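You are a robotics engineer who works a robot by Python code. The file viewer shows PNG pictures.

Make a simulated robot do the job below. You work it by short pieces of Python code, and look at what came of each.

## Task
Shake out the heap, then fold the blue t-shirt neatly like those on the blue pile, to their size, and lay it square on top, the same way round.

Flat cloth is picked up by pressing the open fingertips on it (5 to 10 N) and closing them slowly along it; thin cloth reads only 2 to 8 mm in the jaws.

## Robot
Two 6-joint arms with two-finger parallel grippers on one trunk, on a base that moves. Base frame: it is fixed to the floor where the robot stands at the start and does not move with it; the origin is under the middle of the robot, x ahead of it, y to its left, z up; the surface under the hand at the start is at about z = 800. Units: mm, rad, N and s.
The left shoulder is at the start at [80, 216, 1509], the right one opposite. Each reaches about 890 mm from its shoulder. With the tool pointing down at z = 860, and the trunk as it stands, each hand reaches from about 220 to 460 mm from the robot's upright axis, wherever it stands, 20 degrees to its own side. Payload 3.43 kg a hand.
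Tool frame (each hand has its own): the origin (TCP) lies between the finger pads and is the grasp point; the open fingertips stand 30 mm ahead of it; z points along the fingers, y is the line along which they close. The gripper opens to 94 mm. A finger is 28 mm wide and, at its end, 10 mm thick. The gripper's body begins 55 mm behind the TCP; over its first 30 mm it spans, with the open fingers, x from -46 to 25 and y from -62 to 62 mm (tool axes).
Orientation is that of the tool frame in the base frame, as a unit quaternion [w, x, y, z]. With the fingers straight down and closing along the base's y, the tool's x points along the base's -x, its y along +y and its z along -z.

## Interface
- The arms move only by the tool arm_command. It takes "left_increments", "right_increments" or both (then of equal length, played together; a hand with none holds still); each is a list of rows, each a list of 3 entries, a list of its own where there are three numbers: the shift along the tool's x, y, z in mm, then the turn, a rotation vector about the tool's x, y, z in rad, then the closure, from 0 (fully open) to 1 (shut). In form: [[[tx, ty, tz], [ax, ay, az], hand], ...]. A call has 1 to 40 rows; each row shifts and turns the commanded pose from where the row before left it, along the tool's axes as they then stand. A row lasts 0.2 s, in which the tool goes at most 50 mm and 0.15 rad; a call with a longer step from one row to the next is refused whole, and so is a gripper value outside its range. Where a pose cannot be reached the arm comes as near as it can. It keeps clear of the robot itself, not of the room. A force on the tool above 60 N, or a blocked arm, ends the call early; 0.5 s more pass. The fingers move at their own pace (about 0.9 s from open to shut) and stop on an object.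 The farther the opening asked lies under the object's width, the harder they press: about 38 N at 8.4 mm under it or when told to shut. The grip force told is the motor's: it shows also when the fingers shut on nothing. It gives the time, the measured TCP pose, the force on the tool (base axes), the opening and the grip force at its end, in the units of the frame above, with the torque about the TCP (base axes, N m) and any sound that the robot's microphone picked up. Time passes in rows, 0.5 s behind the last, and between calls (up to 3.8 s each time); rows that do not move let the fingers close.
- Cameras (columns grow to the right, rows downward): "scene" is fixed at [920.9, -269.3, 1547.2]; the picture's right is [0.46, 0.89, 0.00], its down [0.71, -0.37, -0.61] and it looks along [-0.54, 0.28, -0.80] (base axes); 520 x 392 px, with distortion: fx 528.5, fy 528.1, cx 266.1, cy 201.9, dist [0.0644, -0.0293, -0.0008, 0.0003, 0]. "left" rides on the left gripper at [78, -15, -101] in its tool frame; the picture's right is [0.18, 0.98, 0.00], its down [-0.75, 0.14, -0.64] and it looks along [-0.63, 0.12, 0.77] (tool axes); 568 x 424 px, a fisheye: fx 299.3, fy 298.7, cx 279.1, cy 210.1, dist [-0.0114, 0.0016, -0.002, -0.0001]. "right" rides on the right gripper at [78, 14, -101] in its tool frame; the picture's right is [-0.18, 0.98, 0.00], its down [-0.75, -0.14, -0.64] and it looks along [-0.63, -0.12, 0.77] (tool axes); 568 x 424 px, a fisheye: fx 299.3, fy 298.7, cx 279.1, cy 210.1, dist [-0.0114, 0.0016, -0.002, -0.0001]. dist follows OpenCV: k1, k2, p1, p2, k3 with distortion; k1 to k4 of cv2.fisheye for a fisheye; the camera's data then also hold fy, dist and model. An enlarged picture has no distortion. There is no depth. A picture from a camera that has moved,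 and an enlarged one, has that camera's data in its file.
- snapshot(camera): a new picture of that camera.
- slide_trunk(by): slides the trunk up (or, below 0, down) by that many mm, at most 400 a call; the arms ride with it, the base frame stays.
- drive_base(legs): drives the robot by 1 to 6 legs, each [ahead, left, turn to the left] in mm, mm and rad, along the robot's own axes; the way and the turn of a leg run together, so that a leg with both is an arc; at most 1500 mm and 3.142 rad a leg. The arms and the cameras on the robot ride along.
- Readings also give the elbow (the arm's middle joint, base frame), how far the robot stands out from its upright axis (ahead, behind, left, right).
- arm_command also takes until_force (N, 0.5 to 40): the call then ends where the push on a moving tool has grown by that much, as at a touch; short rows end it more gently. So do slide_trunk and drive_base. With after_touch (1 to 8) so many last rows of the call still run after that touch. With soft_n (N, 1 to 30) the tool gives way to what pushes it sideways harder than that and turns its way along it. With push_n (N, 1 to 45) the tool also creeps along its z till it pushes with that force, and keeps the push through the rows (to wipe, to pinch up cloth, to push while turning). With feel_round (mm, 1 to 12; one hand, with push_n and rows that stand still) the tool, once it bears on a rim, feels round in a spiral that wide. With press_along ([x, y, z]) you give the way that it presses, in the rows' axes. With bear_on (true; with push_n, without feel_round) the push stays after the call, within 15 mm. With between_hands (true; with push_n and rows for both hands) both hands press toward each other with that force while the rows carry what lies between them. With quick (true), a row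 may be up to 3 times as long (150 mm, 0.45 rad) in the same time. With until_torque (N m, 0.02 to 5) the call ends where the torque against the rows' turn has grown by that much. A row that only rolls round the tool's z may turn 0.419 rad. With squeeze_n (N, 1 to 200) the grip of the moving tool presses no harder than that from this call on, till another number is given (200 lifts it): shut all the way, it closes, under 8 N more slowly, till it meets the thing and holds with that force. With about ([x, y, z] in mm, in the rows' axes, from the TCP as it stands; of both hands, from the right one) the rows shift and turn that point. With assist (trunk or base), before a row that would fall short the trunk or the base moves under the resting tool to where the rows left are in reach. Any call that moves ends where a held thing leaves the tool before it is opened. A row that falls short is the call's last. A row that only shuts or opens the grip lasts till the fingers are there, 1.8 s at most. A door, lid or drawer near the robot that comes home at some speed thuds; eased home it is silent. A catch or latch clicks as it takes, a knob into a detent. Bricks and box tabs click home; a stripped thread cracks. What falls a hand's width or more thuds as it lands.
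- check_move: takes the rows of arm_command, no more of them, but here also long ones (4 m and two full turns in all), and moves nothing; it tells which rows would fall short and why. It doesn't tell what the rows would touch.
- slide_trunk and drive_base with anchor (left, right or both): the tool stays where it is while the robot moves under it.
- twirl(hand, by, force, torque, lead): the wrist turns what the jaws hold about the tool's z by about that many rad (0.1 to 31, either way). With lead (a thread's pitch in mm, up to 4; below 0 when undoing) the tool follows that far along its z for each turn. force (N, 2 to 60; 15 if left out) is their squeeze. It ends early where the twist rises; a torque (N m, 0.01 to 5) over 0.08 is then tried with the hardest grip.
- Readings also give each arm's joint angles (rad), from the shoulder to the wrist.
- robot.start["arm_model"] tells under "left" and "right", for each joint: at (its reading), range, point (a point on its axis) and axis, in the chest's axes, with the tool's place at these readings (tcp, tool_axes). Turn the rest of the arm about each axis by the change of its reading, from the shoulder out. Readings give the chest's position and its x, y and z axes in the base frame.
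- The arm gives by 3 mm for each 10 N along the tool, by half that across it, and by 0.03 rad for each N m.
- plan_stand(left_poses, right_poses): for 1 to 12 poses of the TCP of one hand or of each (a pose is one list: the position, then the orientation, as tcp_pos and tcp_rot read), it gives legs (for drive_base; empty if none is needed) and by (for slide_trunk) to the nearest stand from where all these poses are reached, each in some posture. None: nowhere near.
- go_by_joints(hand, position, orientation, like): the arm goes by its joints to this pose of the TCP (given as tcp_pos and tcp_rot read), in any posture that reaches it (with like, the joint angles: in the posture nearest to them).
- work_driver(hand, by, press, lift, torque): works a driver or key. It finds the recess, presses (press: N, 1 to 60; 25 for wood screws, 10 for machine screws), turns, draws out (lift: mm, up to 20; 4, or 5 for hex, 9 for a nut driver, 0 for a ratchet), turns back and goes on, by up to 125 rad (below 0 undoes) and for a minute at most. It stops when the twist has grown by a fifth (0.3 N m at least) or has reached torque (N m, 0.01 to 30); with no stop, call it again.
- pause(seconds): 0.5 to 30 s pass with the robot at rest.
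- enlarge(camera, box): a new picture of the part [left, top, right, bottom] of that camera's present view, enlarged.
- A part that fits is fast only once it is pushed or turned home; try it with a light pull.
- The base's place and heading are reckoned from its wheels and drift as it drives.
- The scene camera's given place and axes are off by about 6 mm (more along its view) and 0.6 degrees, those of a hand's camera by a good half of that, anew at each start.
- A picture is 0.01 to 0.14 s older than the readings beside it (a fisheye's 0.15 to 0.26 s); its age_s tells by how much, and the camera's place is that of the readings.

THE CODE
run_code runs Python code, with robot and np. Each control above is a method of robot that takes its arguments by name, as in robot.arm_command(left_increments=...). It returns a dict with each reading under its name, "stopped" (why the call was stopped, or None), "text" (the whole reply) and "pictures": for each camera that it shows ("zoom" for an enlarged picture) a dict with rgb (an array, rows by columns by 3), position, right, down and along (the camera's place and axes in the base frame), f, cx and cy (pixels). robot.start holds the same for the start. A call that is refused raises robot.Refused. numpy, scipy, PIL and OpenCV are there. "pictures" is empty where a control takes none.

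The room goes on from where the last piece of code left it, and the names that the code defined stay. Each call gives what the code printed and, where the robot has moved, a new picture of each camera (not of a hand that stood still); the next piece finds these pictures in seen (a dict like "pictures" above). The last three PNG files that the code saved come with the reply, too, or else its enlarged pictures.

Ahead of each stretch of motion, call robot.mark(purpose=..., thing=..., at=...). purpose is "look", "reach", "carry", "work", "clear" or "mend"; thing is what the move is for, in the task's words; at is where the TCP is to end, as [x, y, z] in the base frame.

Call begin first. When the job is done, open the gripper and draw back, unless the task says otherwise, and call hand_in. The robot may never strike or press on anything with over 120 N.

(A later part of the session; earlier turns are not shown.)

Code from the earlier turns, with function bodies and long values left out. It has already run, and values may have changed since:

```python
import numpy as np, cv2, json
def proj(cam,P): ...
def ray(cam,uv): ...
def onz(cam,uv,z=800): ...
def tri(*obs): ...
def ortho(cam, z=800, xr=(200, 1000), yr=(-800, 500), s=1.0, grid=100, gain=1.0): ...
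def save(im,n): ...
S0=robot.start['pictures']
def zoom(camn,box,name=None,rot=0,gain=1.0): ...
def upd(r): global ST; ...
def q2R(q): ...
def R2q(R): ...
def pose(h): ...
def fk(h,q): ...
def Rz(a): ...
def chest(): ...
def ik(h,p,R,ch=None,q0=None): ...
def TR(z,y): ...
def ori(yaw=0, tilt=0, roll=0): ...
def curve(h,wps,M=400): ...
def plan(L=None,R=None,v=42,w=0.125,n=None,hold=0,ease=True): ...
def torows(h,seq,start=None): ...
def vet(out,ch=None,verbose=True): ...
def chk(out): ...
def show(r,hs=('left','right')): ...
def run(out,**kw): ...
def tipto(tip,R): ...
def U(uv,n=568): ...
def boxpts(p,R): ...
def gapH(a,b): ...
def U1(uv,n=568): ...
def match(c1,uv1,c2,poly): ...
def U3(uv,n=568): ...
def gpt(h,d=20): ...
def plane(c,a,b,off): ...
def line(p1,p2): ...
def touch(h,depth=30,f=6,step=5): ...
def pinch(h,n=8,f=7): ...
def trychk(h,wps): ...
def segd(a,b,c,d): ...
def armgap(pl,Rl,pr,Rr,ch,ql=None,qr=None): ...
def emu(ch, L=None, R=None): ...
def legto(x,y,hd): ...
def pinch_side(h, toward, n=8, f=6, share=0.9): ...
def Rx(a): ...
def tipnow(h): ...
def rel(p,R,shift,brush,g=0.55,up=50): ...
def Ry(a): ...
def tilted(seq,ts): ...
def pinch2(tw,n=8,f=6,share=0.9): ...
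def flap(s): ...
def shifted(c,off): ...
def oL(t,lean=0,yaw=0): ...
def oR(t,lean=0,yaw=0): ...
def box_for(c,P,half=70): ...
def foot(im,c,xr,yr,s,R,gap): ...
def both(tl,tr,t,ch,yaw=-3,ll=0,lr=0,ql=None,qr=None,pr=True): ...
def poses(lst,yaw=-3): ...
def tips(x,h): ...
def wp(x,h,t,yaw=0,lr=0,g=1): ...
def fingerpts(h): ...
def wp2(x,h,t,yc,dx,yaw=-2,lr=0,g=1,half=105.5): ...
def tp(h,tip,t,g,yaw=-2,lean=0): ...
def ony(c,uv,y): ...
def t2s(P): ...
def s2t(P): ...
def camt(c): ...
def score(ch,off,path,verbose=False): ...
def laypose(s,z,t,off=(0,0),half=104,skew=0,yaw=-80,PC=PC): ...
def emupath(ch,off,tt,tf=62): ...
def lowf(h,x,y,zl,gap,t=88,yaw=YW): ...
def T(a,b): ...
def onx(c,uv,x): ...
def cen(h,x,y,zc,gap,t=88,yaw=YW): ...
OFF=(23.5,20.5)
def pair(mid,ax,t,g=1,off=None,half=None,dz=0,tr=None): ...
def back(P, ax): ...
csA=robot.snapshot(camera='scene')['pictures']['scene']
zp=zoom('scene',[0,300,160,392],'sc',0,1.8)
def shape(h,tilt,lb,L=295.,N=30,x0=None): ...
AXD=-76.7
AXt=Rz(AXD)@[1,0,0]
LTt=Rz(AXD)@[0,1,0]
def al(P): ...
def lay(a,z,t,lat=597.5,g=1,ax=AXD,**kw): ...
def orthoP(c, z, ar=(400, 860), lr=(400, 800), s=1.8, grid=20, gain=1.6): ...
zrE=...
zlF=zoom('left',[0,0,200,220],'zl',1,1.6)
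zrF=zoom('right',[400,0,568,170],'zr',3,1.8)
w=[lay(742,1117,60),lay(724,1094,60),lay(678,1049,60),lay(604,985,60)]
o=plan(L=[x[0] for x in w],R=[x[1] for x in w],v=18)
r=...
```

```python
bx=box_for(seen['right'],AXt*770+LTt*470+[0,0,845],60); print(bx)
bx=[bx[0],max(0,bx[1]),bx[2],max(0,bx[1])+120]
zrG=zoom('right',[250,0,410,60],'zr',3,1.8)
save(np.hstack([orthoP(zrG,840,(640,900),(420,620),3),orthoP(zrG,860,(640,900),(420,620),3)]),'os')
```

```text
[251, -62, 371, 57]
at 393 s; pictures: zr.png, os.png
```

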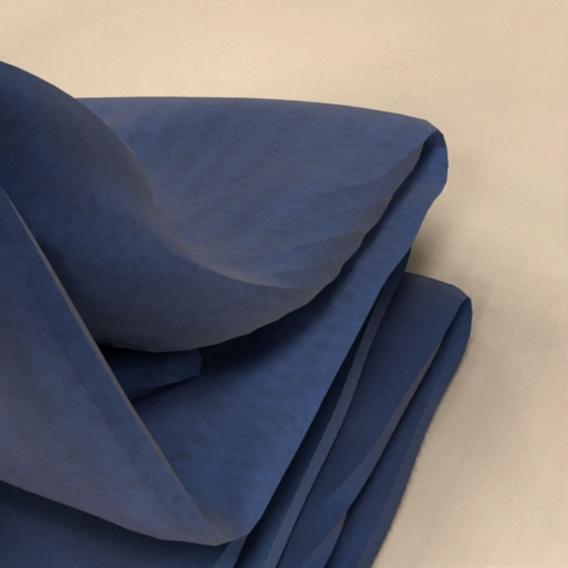

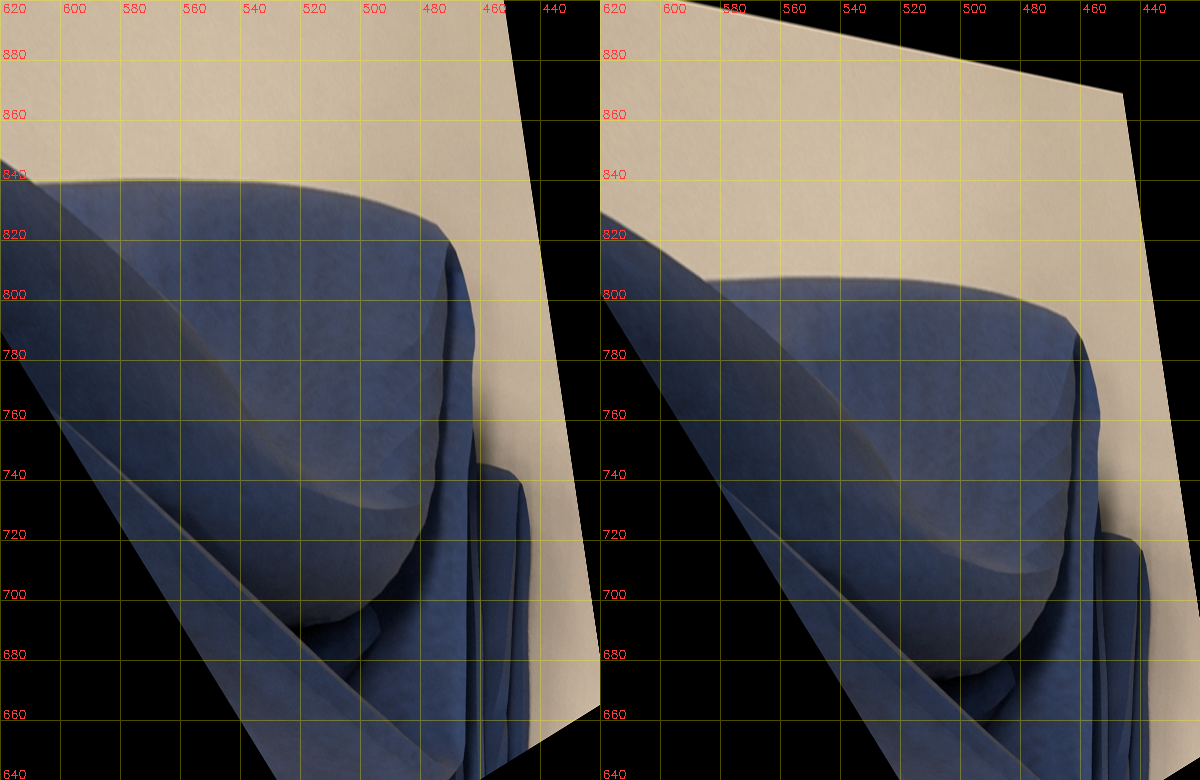

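```python
w=[lay(562,990,60)]
o=plan(L=[x[0] for x in w],R=[x[1] for x in w],v=11)
vet(o); r=chk(o)
if 'every row' in r['text']:
    r=run(o); print(al(tipnow('left')),al(tipnow('right')))
    zrG2=zoom('right',[240,0,400,60],'zr',3,1.8)
    save(np.hstack([orthoP(zrG2,840,(640,900),(420,620),3),orthoP(zrG2,860,(640,900),(420,620),3)]),'os'); print(al(zrG2['position']))
```

```text
left rows 7 ik err 0.0 dq 0.03 elbow zmin 987 q [-0.19  0.49  0.    1.59  0.39 -1.1  -1.97] elbow [434. -74. 987.]
right rows 7 ik err 0.0 dq 0.02 elbow zmin 946 q [-0.63  0.24  0.    1.98 -0.98 -1.67 -0.7 ] elbow [ 232. -344.  946.]
check: every row is in reach
stopped: None clock 395.2
  left [795.9, -365.1, 1005.0] F [0.1, -1.3, 0.0] gap 9.3 grip 33.6
  right [594.3, -411.7, 1005.1] F [2.1, -0.6, 0.8] gap 7.4 grip 33.7
[562.2 700.8 989.9] [561.7 492.9 990.2]
[ 476.8  377.5 1042.5]
at 396 s; pictures: scene, right, left, zr.png, os.png
```

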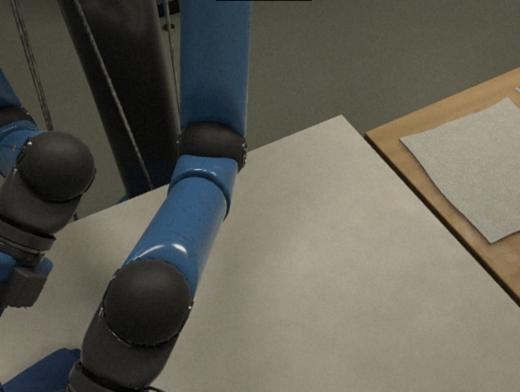

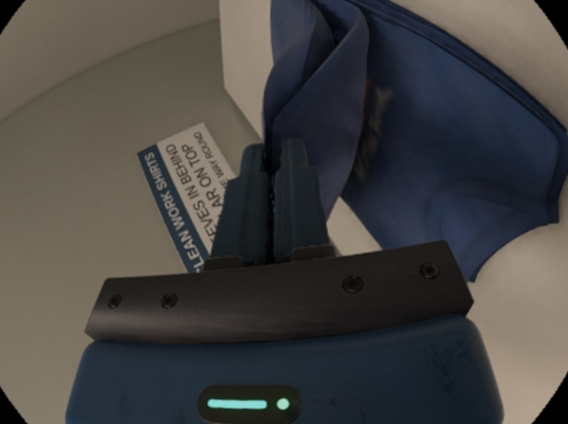

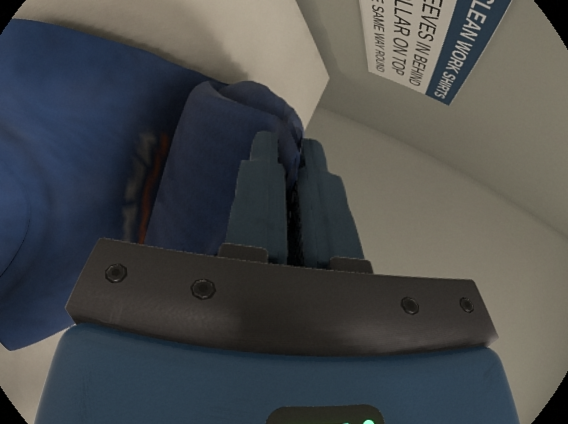

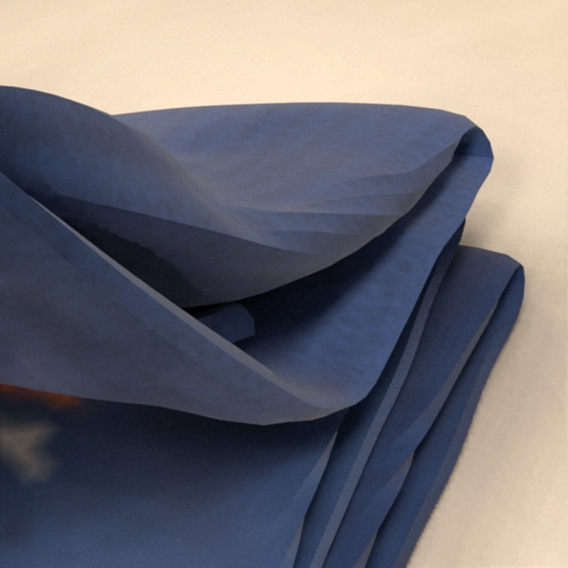

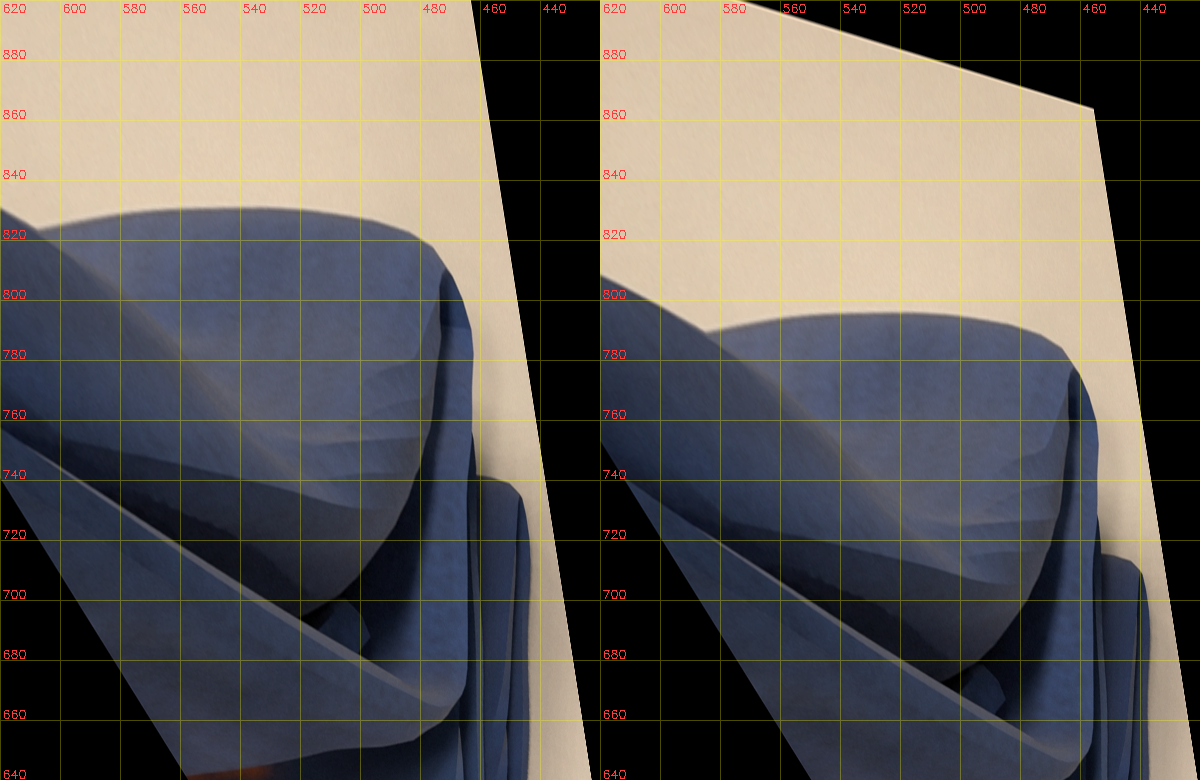

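```python
w=[lay(547,983,60),lay(523,936,61),lay(500,890,62)]
o=plan(L=[x[0] for x in w],R=[x[1] for x in w],v=16)
vet(o); r=chk(o)
if 'every row' in r['text']:
    r=run(o); print(al(tipnow('left')),al(tipnow('right')))
    zrH=zoom('right',[160,0,440,200],'zr',3,1.8); zlH=zoom('left',[100,20,340,260],'zl',1,1.6)
    zrH2=zoom('right',[320,0,540,260],None); zlH2=zoom('left',[20,20,260,280],None)
    save(np.hstack([orthoP(zlH2,830,(380,640),(420,780),1.8),orthoP(zrH2,830,(380,640),(420,780),1.8)]),'os'); print(al(zrH['position']),al(zlH['position']))
```

```text
left rows 11 ik err 0.0 dq 0.03 elbow zmin 953 q [-0.09  0.29  0.    1.55  0.58 -0.9  -2.21] elbow [385. -29. 953.]
right rows 11 ik err 0.0 dq 0.05 elbow zmin 937 q [-0.79  0.15  0.    1.73 -1.07 -1.6  -0.34] elbow [ 198. -339.  937.]
check: every row is in reach
stopped: None clock 401.9
  left [782.6, -303.8, 904.6] F [0.2, -1.7, 0.0] gap 9.3 grip 34.0
  right [580.2, -350.7, 904.9] F [1.6, 0.7, 1.3] gap 7.4 grip 33.5
[500.  702.3 890.5] [499.5 493.3 890.7]
[413.7 376.9 940.1] [356.5 724.4 939. ]
at 402 s; pictures: scene, right, left, zr.png, zl.png, os.png
```

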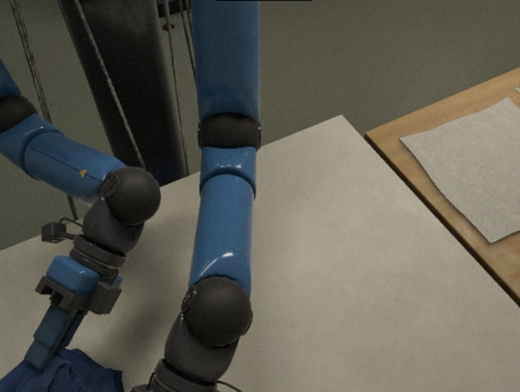

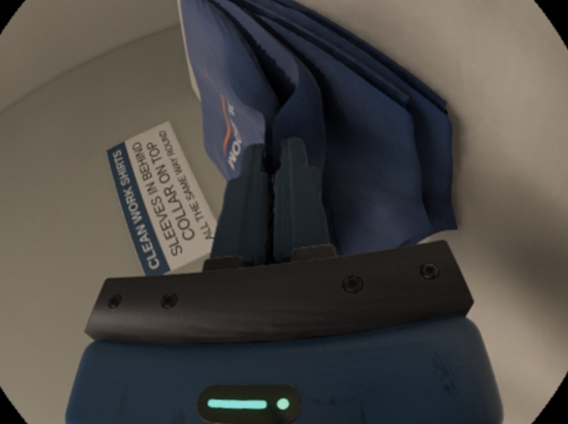

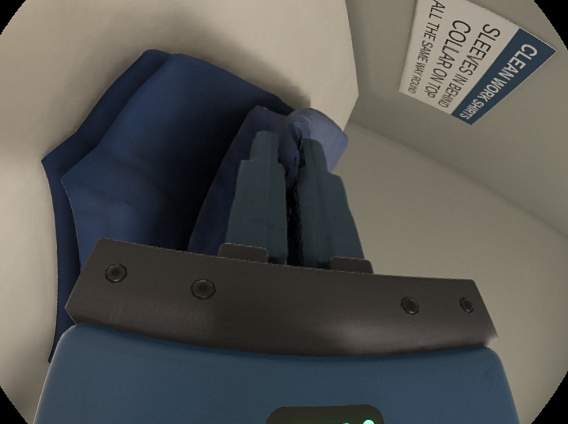

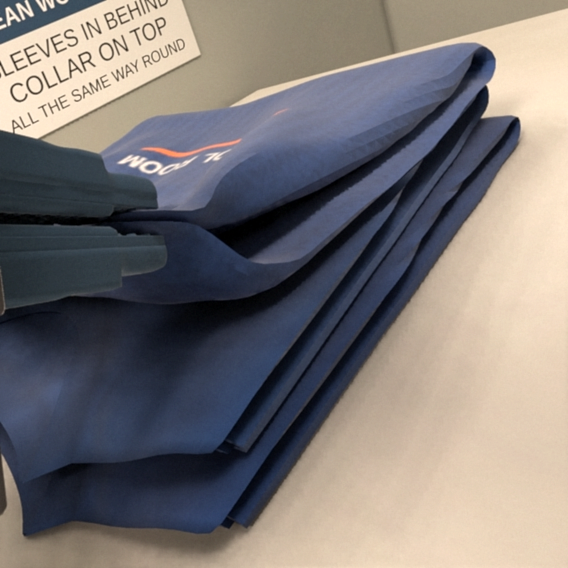

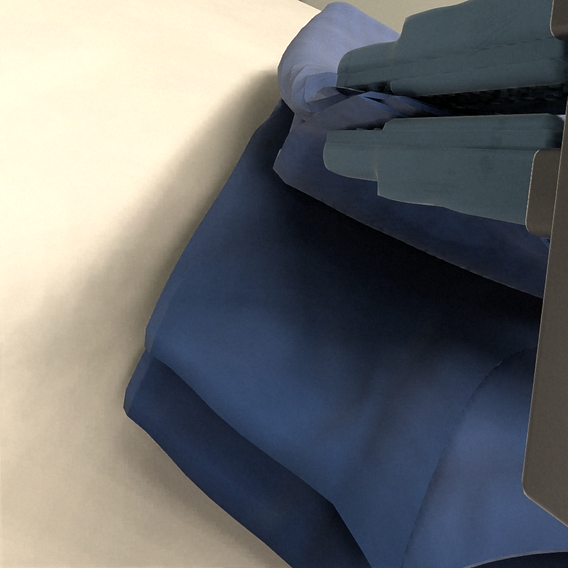

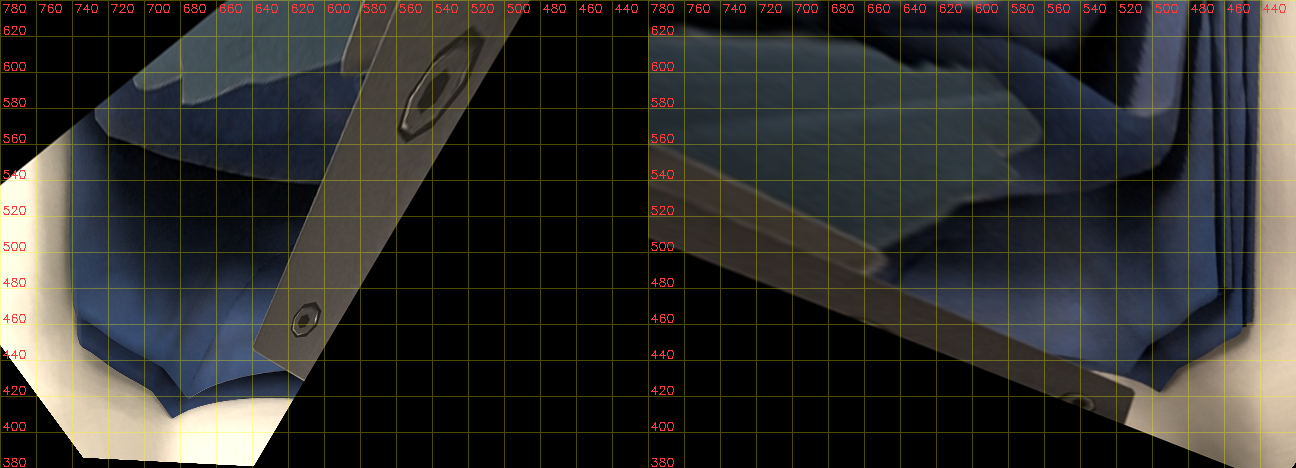

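```python
def onlat(c,uv,l):
    d=ray(c,uv); return c['position']+d*(l-c['position']@LTt)/(d@LTt)
for nm,u,ls in(('mine',(495,64),(462,466,470)),('pile top',(488,93),(462,465,468)),('pile low',(520,128),(450,453,456))):
    print(nm,[al(onlat(zrH,U3(u),l)).tolist() for l in ls])
p,e=tri((zrH,U3((520,122))),(zrG2,U3((521,266)))); print('low',al(p),e)
p,e=tri((zrH,U3((493,58))),(zrG2,U3((485,135)))); print('mine',al(p),e)
p,e=tri((zrH,U3((213,451))),(zrE,U3((122,339)))); print('near shoulder',al(p),e)
p,e=tri((zrH,U3((208,532))),(zrE,U3((118,382)))); print('near shoulder low',al(p),e)
p,e=tri((zrH,U3((22,481))),(zrE,U3((11,313)))); print('near neck',al(p),e)
for nm,u in(('upper edge',(205,205)),('upper edge mid',(330,170)),('lower J',(260,290)),('lower mid',(380,200))):
    print(nm,[al(onlat(zrH,U3(u),l)).tolist() for l in (468,476)])
```

```text
mine [[770.9, 462.0, 847.5], [787.7, 466.0, 843.2], [804.5, 470.0, 838.8]]
pile top [[750.6, 462.0, 837.3], [762.5, 465.0, 833.6], [774.4, 468.0, 830.0]]
pile low [[743.1, 450.0, 816.3], [756.7, 453.0, 811.2], [770.2, 456.0, 806.2]]
low [774.4 456.9 808.4] [0.360611857018695, 0.36061185701861415]
mine [796.4 467.1 844.9] [1.4063679442543553, 1.406367944254455]
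near shoulder [473.7 460.9 833.6] [0.2925780190046993, 0.2925780190047445]
near shoulder low [460.9 462.1 814.3] [0.1512438756136873, 0.1512438756137453]
near neck [434.  523.1 822.7] [0.18473367072513433, 0.1847336707251173]
upper edge [[513.3, 468.0, 892.3], [522.1, 476.0, 888.1]]
upper edge mid [[584.3, 468.0, 869.8], [599.3, 476.0, 863.6]]
lower J [[523.2, 468.0, 854.5], [532.8, 476.0, 847.0]]
lower mid [[615.7, 468.0, 840.0], [633.4, 476.0, 831.2]]
at 402 s; pictures: none, as the robot has not moved
```

```python
w=[lay(487,866,63,lat=598),lay(479,848,64,lat=598)]
o=plan(L=[x[0] for x in w],R=[x[1] for x in w],v=12)
for (a,z,g) in[(479,847.5,1),(481,853,0.57),(484,861,0.57),(484,863,0.57),(480,863,0.57),(470,863,0.57),(457,864,0.57),(444,865,0.57),(433,867,0.57),(427,869,0.57)]:
    A,B=lay(a,z,64,lat=598+(2 if g<1 else 0),g=g); o['left'].append(A); o['right'].append(B)
vet(o); r=chk(o)
if 'every row' in r['text']:
    n=len(o['left'])-9
    r=run({h:s[:n] for h,s in o.items()}); print(al(tipnow('left')),al(tipnow('right')))
    rest={h:s[n:] for h,s in o.items()}
    zrI=zoom('right',[160,0,440,200],'zr',3,1.8); zlI=zoom('left',[140,20,380,260],'zl',1,1.6)
```

```text
left rows 17 ik err 0.0 dq 0.04 elbow zmin 938 q [ 0.06  0.16  0.    1.63  0.75 -0.93 -2.4 ] elbow [351.   2. 938.]
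right rows 17 ik err 0.0 dq 0.04 elbow zmin 937 q [-0.97  0.21  0.    1.57 -1.13 -1.7  -0.17] elbow [ 206. -313.  943.]
check: every row is in reach
stopped: None clock 403.7
  left [776.5, -284.0, 863.1] F [0.8, -2.9, 4.1] gap 9.3 grip 33.8
  right [575.8, -330.8, 862.1] F [2.2, -1.6, 5.3] gap 7.4 grip 33.6
[479.8 701.2 850.1] [479.8 493.6 849.2]
at 405 s; pictures: scene, right, left, zr.png, zl.png
```

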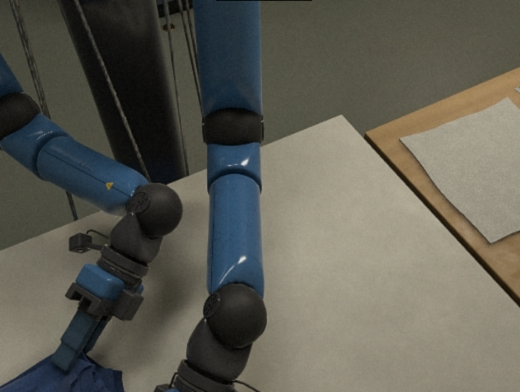

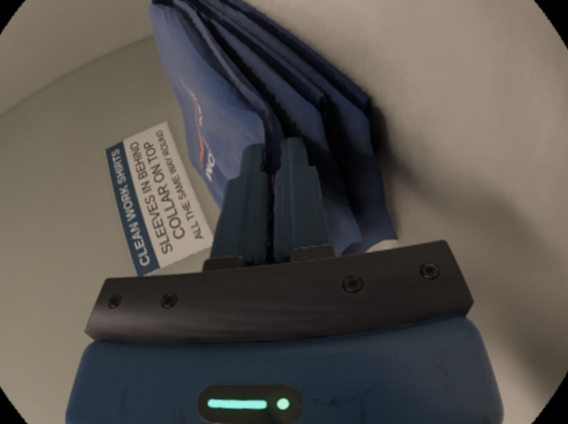

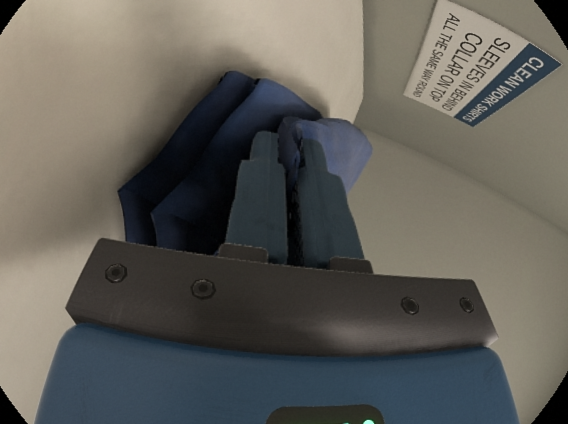

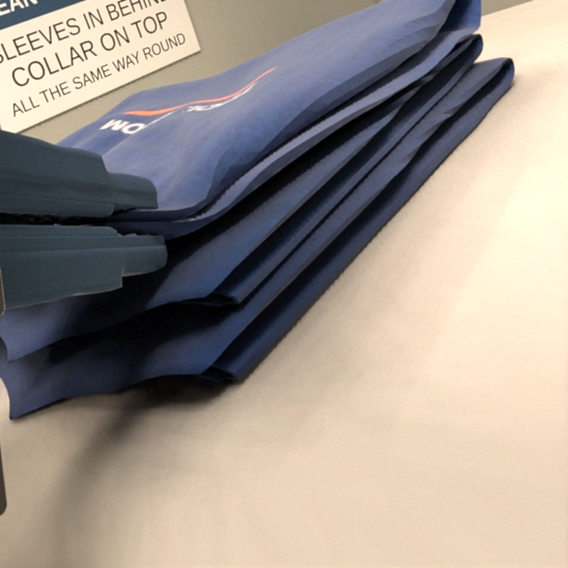

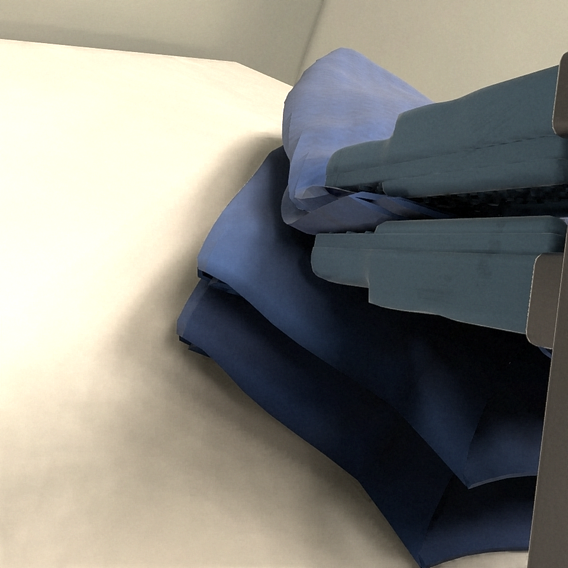

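```python
o={'left':[],'right':[]}
for (a,z,g) in[(481,855,0.57),(484,863,0.57),(484,865,0.57),(481,865,0.57),(471,865,0.57),(458,865,0.57),(445,866,0.57),(434,868,0.57),(427,870,0.57)]:
    A,B=lay(a,z,64,lat=600,g=g); o['left'].append(A); o['right'].append(B)
vet(o); r=chk(o)
if 'every row' in r['text']:
    robot.mark(purpose='clear',thing='let go of the blue t-shirt on the pile',at=[float(x) for x in o['left'][-1][0]])
    r=run(o); print(al(tipnow('left')),al(tipnow('right')))
    zrJ=zoom('right',[140,0,440,240],'zr',3,1.8); zlJ=zoom('left',[140,20,400,280],'zl',1,1.6)
    zsJ=zoom('scene',[0,280,160,392],'sc',0,1.7)
```

```text
left rows 9 ik err 0.0 dq 0.03 elbow zmin 938 q [ 0.06  0.16  0.    1.63  0.75 -0.93 -2.4 ] elbow [351.   2. 938.]
right rows 9 ik err 0.0 dq 0.03 elbow zmin 938 q [-0.97  0.21  0.    1.57 -1.13 -1.7  -0.17] elbow [ 206. -313.  943.]
check: every row is in reach
stopped: None clock 407.8
  left [767.3, -231.2, 881.1] F [-1.0, -1.7, -1.9] gap 40.3 grip 0.0
  right [565.8, -278.3, 881.5] F [1.4, -0.7, 1.0] gap 40.3 grip 0.1
[426.2 704.3 867.8] [426.1 496.2 868.2]
at 408 s; pictures: scene, right, left, zr.png, zl.png, sc.png
```

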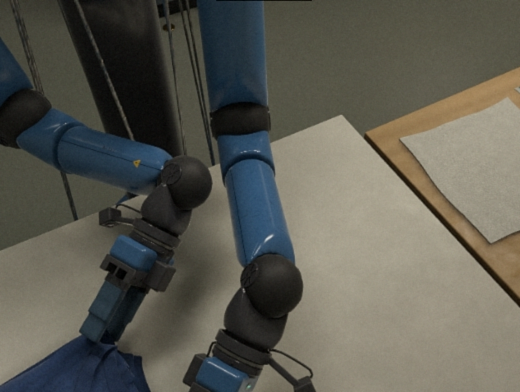

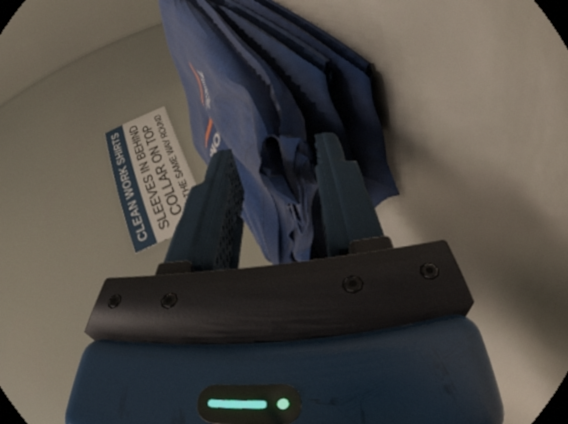

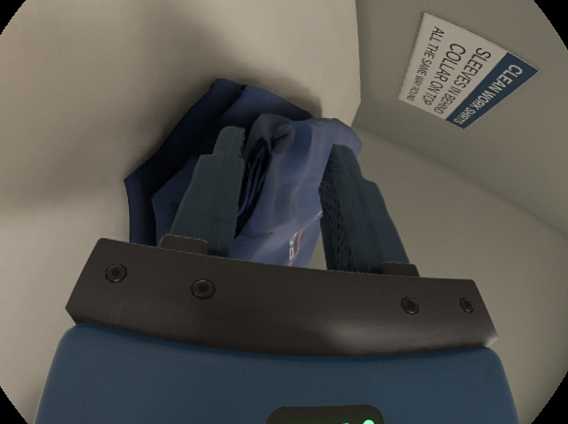

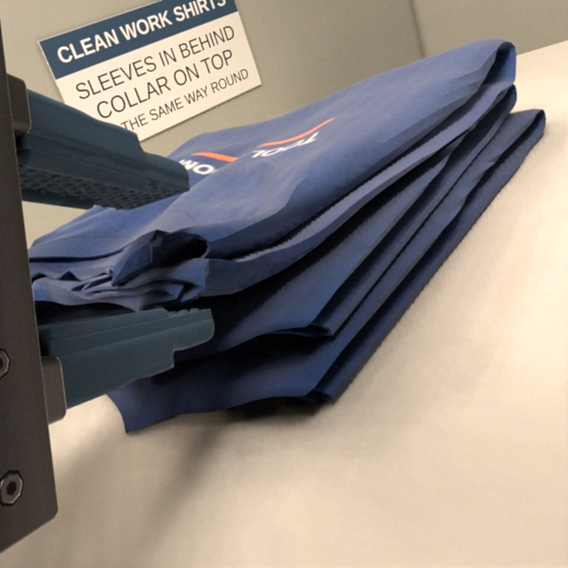

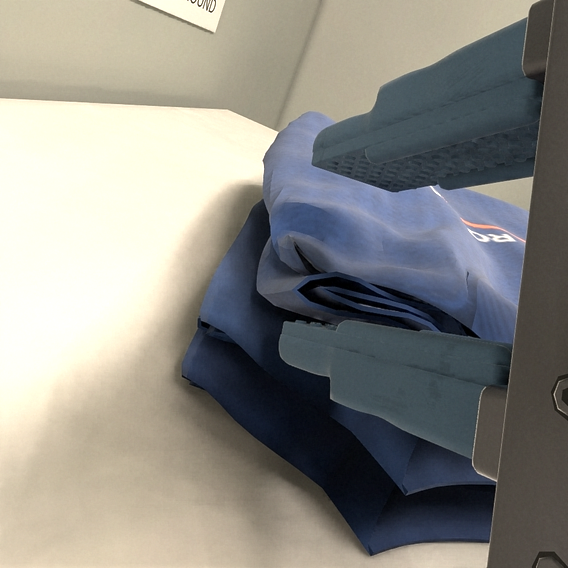

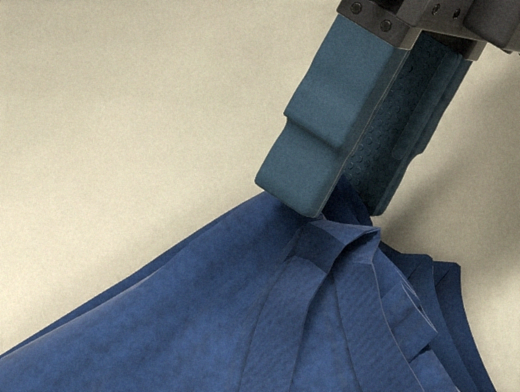

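```python
for nm,u,ls in(('mine fold',(515,58),(464,467,470)),('pile top fold',(517,95),(464,467)),('pile low fold',(545,120),(454,457)),('hem corner',(206,285),(470,476,482)),('collar corner',(208,242),(470,476,482)),('pile shoulder',(330,334),(461,)),('low shoulder',(330,401),(455,462)),('finger',(212,311),(483,))):
    print(nm,[al(onlat(zrJ,U3(u),l)).tolist() for l in ls])
p,e=tri((zrJ,U3((127,432))),(zrH,U3((23,535)))); print('low neck',al(p),e)
p,e=tri((zlJ,U1((407,494))),(zlI,U1((469,487)))); print('far neck top',al(p),e)
p,e=tri((zlJ,U1((198,322))),(zlI,U1((198,273)))); print('far shoulder top',al(p),e)
zrK=zoom('right',[230,90,350,210],'zr',3,2.6); zlK=zoom('left',[200,90,330,220],'zl',1,2.2)
print(al(zrK['position']),al(zlK['position']))
zsK=zoom('scene',[50,315,160,392],'sc',0,2.0)
```

```text
mine fold [[717.4, 464.0, 856.1], [730.8, 467.0, 854.1], [744.2, 470.0, 852.1]]
pile top fold [[708.5, 464.0, 834.5], [721.6, 467.0, 831.7]]
pile low fold [[709.8, 454.0, 814.3], [724.6, 457.0, 810.3]]
hem corner [[416.8, 470.0, 863.4], [422.0, 476.0, 860.2], [427.1, 482.0, 856.9]]
collar corner [[424.0, 470.0, 874.5], [429.6, 476.0, 872.0], [435.2, 482.0, 869.4]]
pile shoulder [[452.7, 461.0, 823.2]]
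low shoulder [[433.6, 455.0, 811.1], [442.4, 462.0, 801.7]]
finger [[426.1, 483.0, 846.9]]
low neck [428.5 612.2 729.7] [5.0818174932237286, 5.081817493223705]
far neck top [441.5 652.5 794.7] [12.013692880613371, 12.013692880613297]
far shoulder top [301.  722.8 906.1] [5.5239889184367605, 5.523988918436885]
[338.9 379.1 913.1] [281.6 725.7 912.6]
at 408 s; pictures: zr.png, zl.png, sc.png
```

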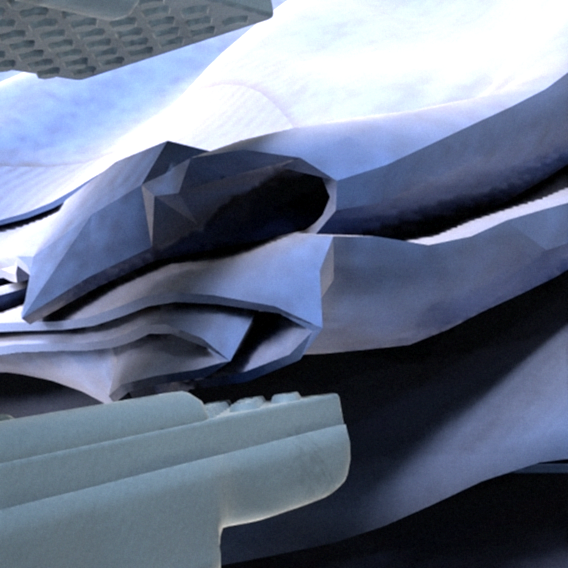

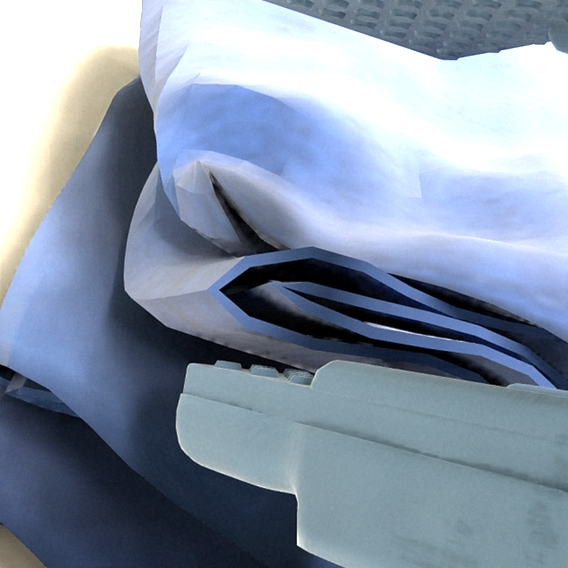

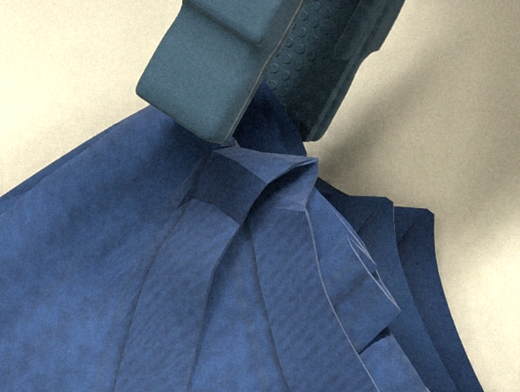

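```python
csK=robot.snapshot(camera='scene')['pictures']['scene']
def sc_pt(c,u,z): return onz(c,u,z)
for nm,(c0_,u0),(c1_,u1),z in[('low neck',(zp,(397,287)),(zsK,(433,213)),806),('top neck',(zp,(363,277)),(zsK,(392,201)),822),('low neck b',(zp,(389,282)),(zsK,(426,208)),806)]:
    a=sc_pt(c0_,u0,z); b=sc_pt(c1_,u1,z); print(nm,np.round(a),np.round(b),'moved',np.round(b-a),round(np.linalg.norm(b-a)))
A=ortho(S0['scene'] if 'scene' in S0 else csA,812,(480,720),(-500,-240),2.5,20,1.8); B=ortho(csK,812,(480,720),(-500,-240),2.5,20,1.8)
save(np.hstack([A,B]),'os')
zrL=zoom('right',[300,0,520,260],None); zlL=zoom('left',[60,20,300,280],None)
save(np.hstack([orthoP(zlL,815,(340,600),(420,780),1.8),orthoP(zrL,815,(340,600),(420,780),1.8)]),'os2')
save(np.hstack([orthoP(zlH2,815,(340,600),(420,780),1.8),orthoP(zrH2,815,(340,600),(420,780),1.8)]),'os3')
```

```text
low neck [ 594. -327.  806.] [ 587. -296.  806.] moved [-8. 31.  0.] 32
top neck [ 591. -337.  822.] [ 585. -305.  822.] moved [-6. 32.  0.] 33
low neck b [ 591. -330.  806.] [ 584. -298.  806.] moved [-7. 32. -0.] 33
at 408 s; pictures: os.png, os2.png, os3.png
```

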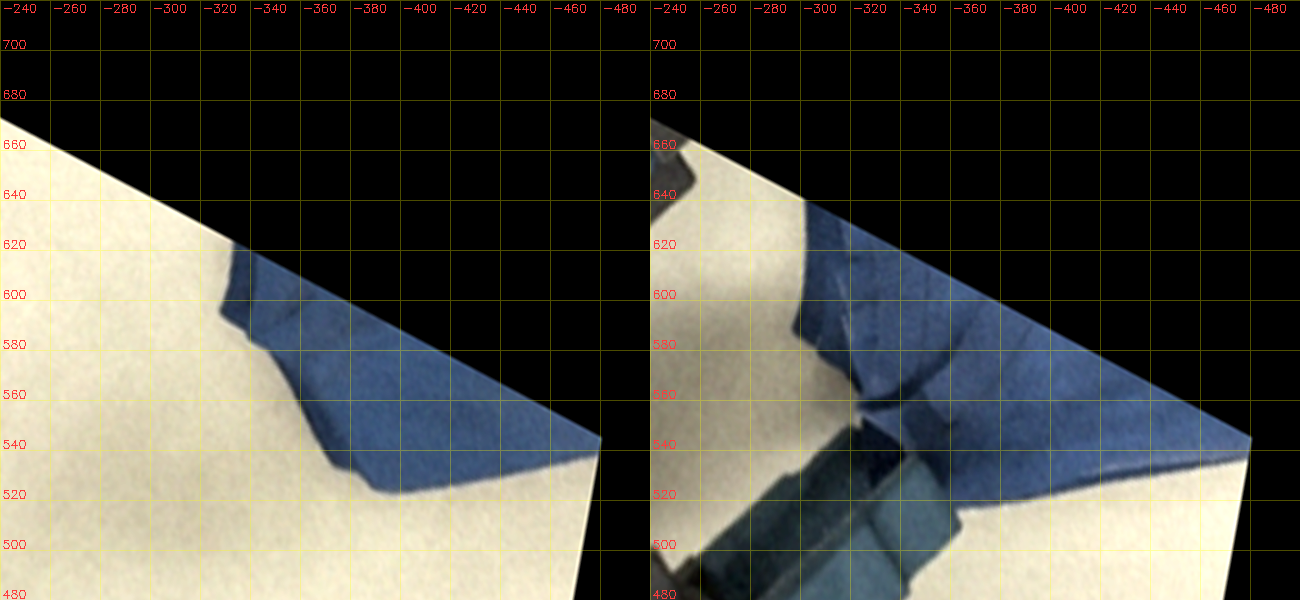

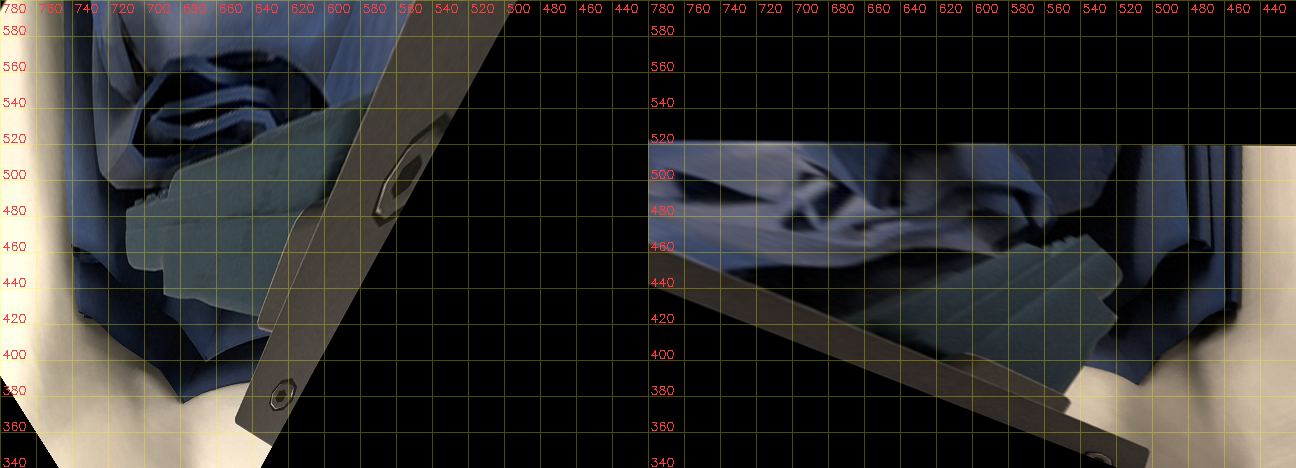

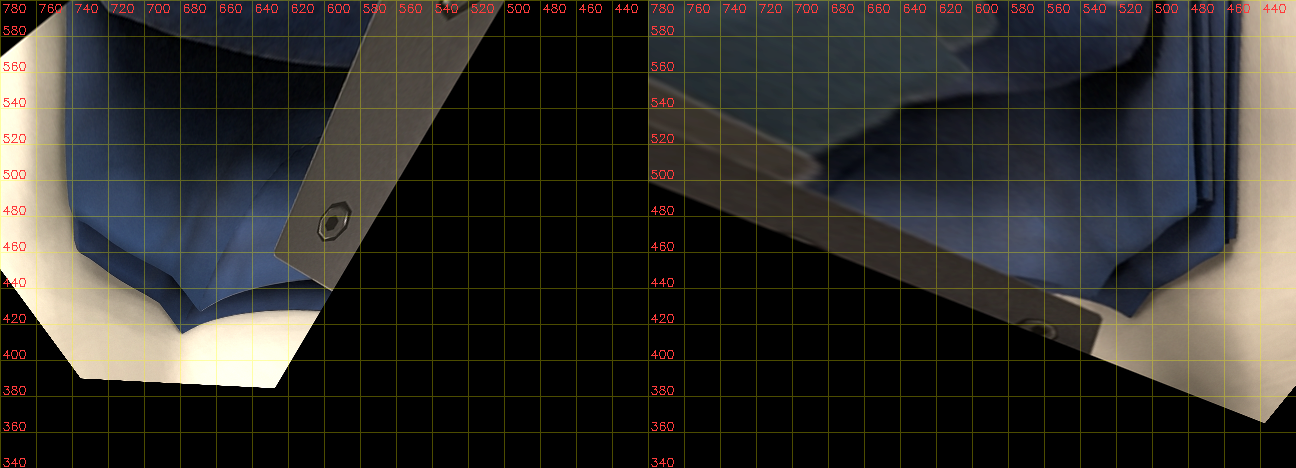

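```python
def one(h,a,l,z,t=64,g=0.57,yaw=None):
    yaw=AXD+(OFF[0] if h=='left' else OFF[1]) if yaw is None else yaw
    A=(oL if h=='left' else oR)(t,0,yaw); return (tipto(AXt*a+LTt*l+[0,0,z],A),A,g)
Lw=[one('left',421,720,868),one('left',411,744,869),one('left',402,760,878),one('left',398,764,910,60)]
Rw=[one('right',421,481,868),one('right',412,458,869),one('right',405,444,878),one('right',404,442,910,60)]
o=plan(L=Lw,R=Rw,v=16)
vet(o); r=chk(o)
```

```text
left rows 9 ik err 0.0 dq 0.06 elbow zmin 939 q [ 0.17  0.32  0.    1.59  0.72 -1.13 -2.37] elbow [406.   3. 957.]
right rows 9 ik err 0.0 dq 0.05 elbow zmin 934 q [-1.06  0.13  0.    1.85 -1.12 -1.88 -0.3 ] elbow [ 179. -324.  935.]
check: right hand would fall short: row 3, 4, 5, 6 (row 3: the arm would meet the robot's body; short by 9.0 mm and 0.0 rad; no clear posture reaches the last pose from here; it does with the base 0.0 mm ahead and 100.0 to the left; it does with the tool turned by [0.209, 0.14, 0.0] rad about the base axes; with assist the robot looks for a place from which the rows are in reach)
at 408 s; pictures: scene
```

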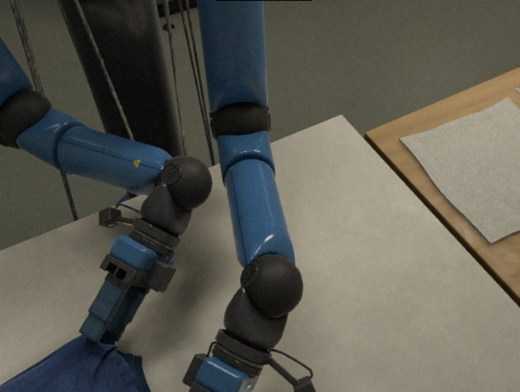

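```python
Y0=AXD+OFF[1]
for dy,t2 in((-8,56),(-14,54),(0,48),(-10,46)):
    Rw=[one('right',422,483,868,64+(t2-64)*.3,yaw=Y0+dy*.35),one('right',414,461,868,64+(t2-64)*.65,yaw=Y0+dy*.7),one('right',409,448,876,t2,yaw=Y0+dy),one('right',409,447,910,t2-6,yaw=Y0+dy)]
    o=plan(L=Lw,R=Rw,v=16); print(dy,t2); r=chk(o)
```

```text
-8 56
check: right hand would fall short: row 5, 6 (row 5: the arm would meet the robot's body; short by 11.0 mm and 0.035 rad; another posture of the arm reaches the last pose; with assist the robot looks for a place from which the rows are in reach)
-14 54
check: right hand would fall short: row 8, 9 (row 8: joint 5 at its end (1 is at the shoulder); short by 15.0 mm and 0.035 rad; the last pose is in reach with the trunk moved by 50.0 mm; with assist the robot looks for a place from which the rows are in reach)
0 48
check: every row is in reach
-10 46
check: right hand would fall short: row 8, 9 (row 8: joint 5 at its end (1 is at the shoulder); short by 14.0 mm and 0.035 rad; the last pose is in reach with the trunk moved by 50.0 mm; with assist the robot looks for a place from which the rows are in reach)
at 408 s; pictures: scene
```

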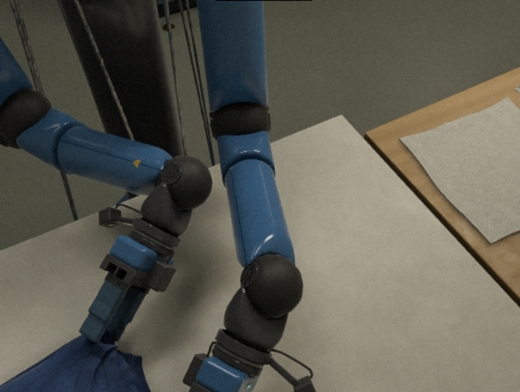

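```python
t2=48
Rw=[one('right',422,483,868,64+(t2-64)*.3),one('right',414,461,868,64+(t2-64)*.65),one('right',409,448,874,t2)]
Lw=[one('left',421,719,868,62),one('left',411,742,868,59),one('left',404,757,875,56)]
o=plan(L=Lw,R=Rw,v=16); vet(o); r=chk(o)
if 'every row' in r['text']:
    robot.mark(purpose='clear',thing='slide the fingers out from under the blue t-shirt',at=[float(x) for x in o['left'][-1][0]])
    r=run(o); print(al(tipnow('left')),al(tipnow('right')))
    zrM=zoom('right',[120,0,440,300],'zr',3,1.8); zlM=zoom('left',[140,20,420,300],'zl',1,1.6)
    zsM=zoom('scene',[50,315,160,392],'sc',0,2.0)
```

```text
left rows 7 ik err 0.0 dq 0.04 elbow zmin 939 q [ 0.14  0.31  0.    1.53  0.67 -1.11 -2.37] elbow [403.  -1. 956.]
right rows 7 ik err 0.0 dq 0.06 elbow zmin 936 q [-0.96  0.14  0.    1.85 -0.89 -1.87 -0.3 ] elbow [ 186. -329.  936.]
check: every row is in reach
stopped: None clock 409.9
  left [815.0, -199.3, 891.7] F [-0.6, 0.3, -0.7] gap 40.3 grip 0.1
  right [518.0, -276.7, 894.2] F [3.4, 0.5, -0.2] gap 40.3 grip 0.0
[404.3 757.2 875. ] [409.4 448.1 874.2]
at 410 s; pictures: scene, right, left, zr.png, zl.png, sc.png
```

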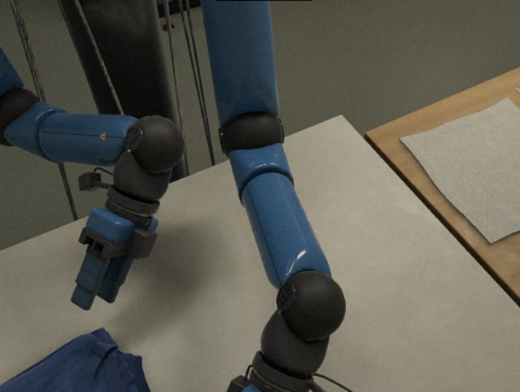

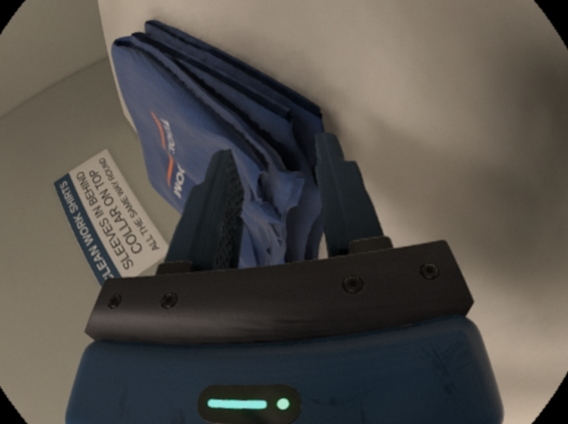

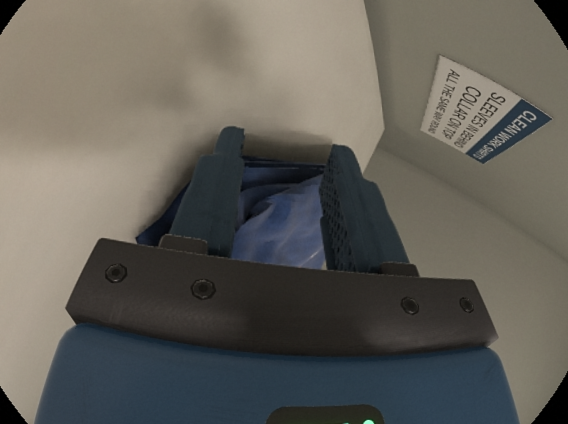

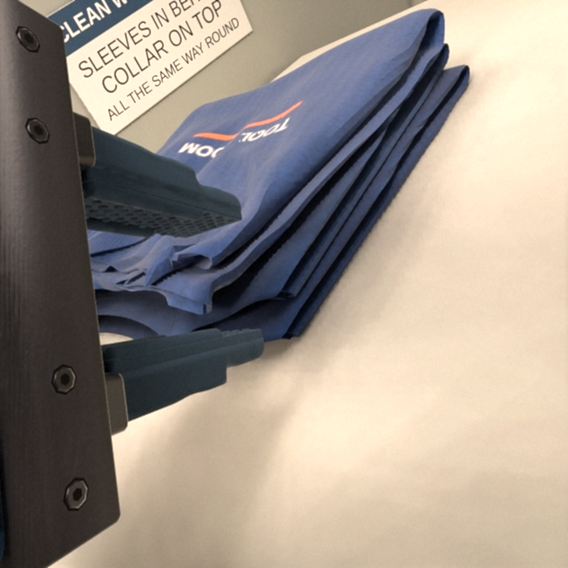

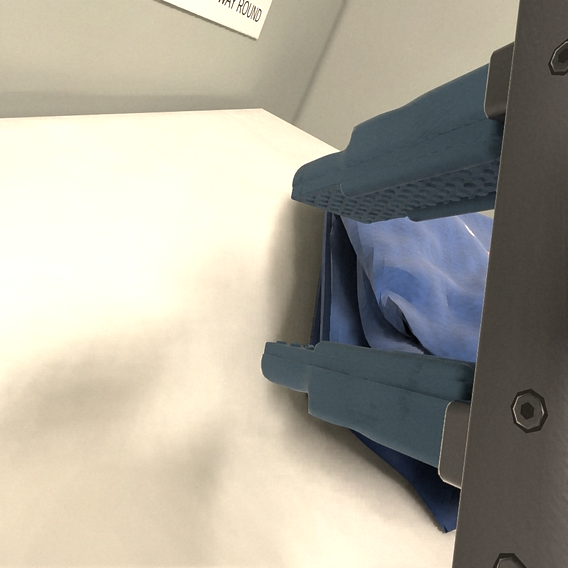

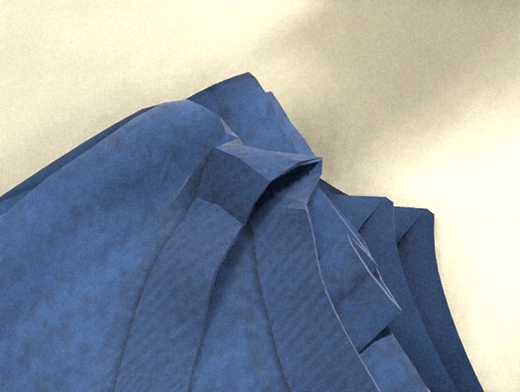

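```python
Rw=[one('right',418,448,915,48),one('right',480,465,1000,50),one('right',590,490,1075,52)]
Lw=[one('left',412,755,915,55),one('left',478,735,1000,54),one('left',590,705,1075,52)]
o=plan(L=Lw,R=Rw,v=36); vet(o); r=chk(o)
if 'every row' in r['text']:
    robot.mark(purpose='clear',thing='lift the hands clear of the blue pile',at=[float(x) for x in o['left'][-1][0]])
    r=run(o); print(al(tipnow('left')),al(tipnow('right')))
    zlN=zoom('left',[0,0,260,300],'zl',1,1.5); zrN=zoom('right',[308,0,568,300],'zr',3,1.7)
    save(np.hstack([orthoP(zlN,850,(360,800),(420,780),1.8),orthoP(zrN,850,(360,800),(420,780),1.8)]),'os')
```

```text
left rows 12 ik err 0.0 dq 0.07 elbow zmin 957 q [-0.24  0.73  0.    1.53  0.28 -1.4  -1.85] elbow [ 486. -118. 1045.]
right rows 12 ik err 0.0 dq 0.09 elbow zmin 936 q [-0.52  0.45  0.    2.09 -0.87 -1.91 -0.99] elbow [ 303. -345.  979.]
check: every row is in reach
stopped: None clock 412.7
  left [808.7, -393.1, 1093.1] F [-0.4, 0.0, -1.4] gap 40.3 grip 0.2
  right [598.4, -442.9, 1093.0] F [1.1, 2.0, 0.8] gap 40.3 grip 0.0
[ 590.3  706.  1074.6] [ 590.7  488.7 1074.4]
at 413 s; pictures: scene, right, left, zl.png, zr.png, os.png
```

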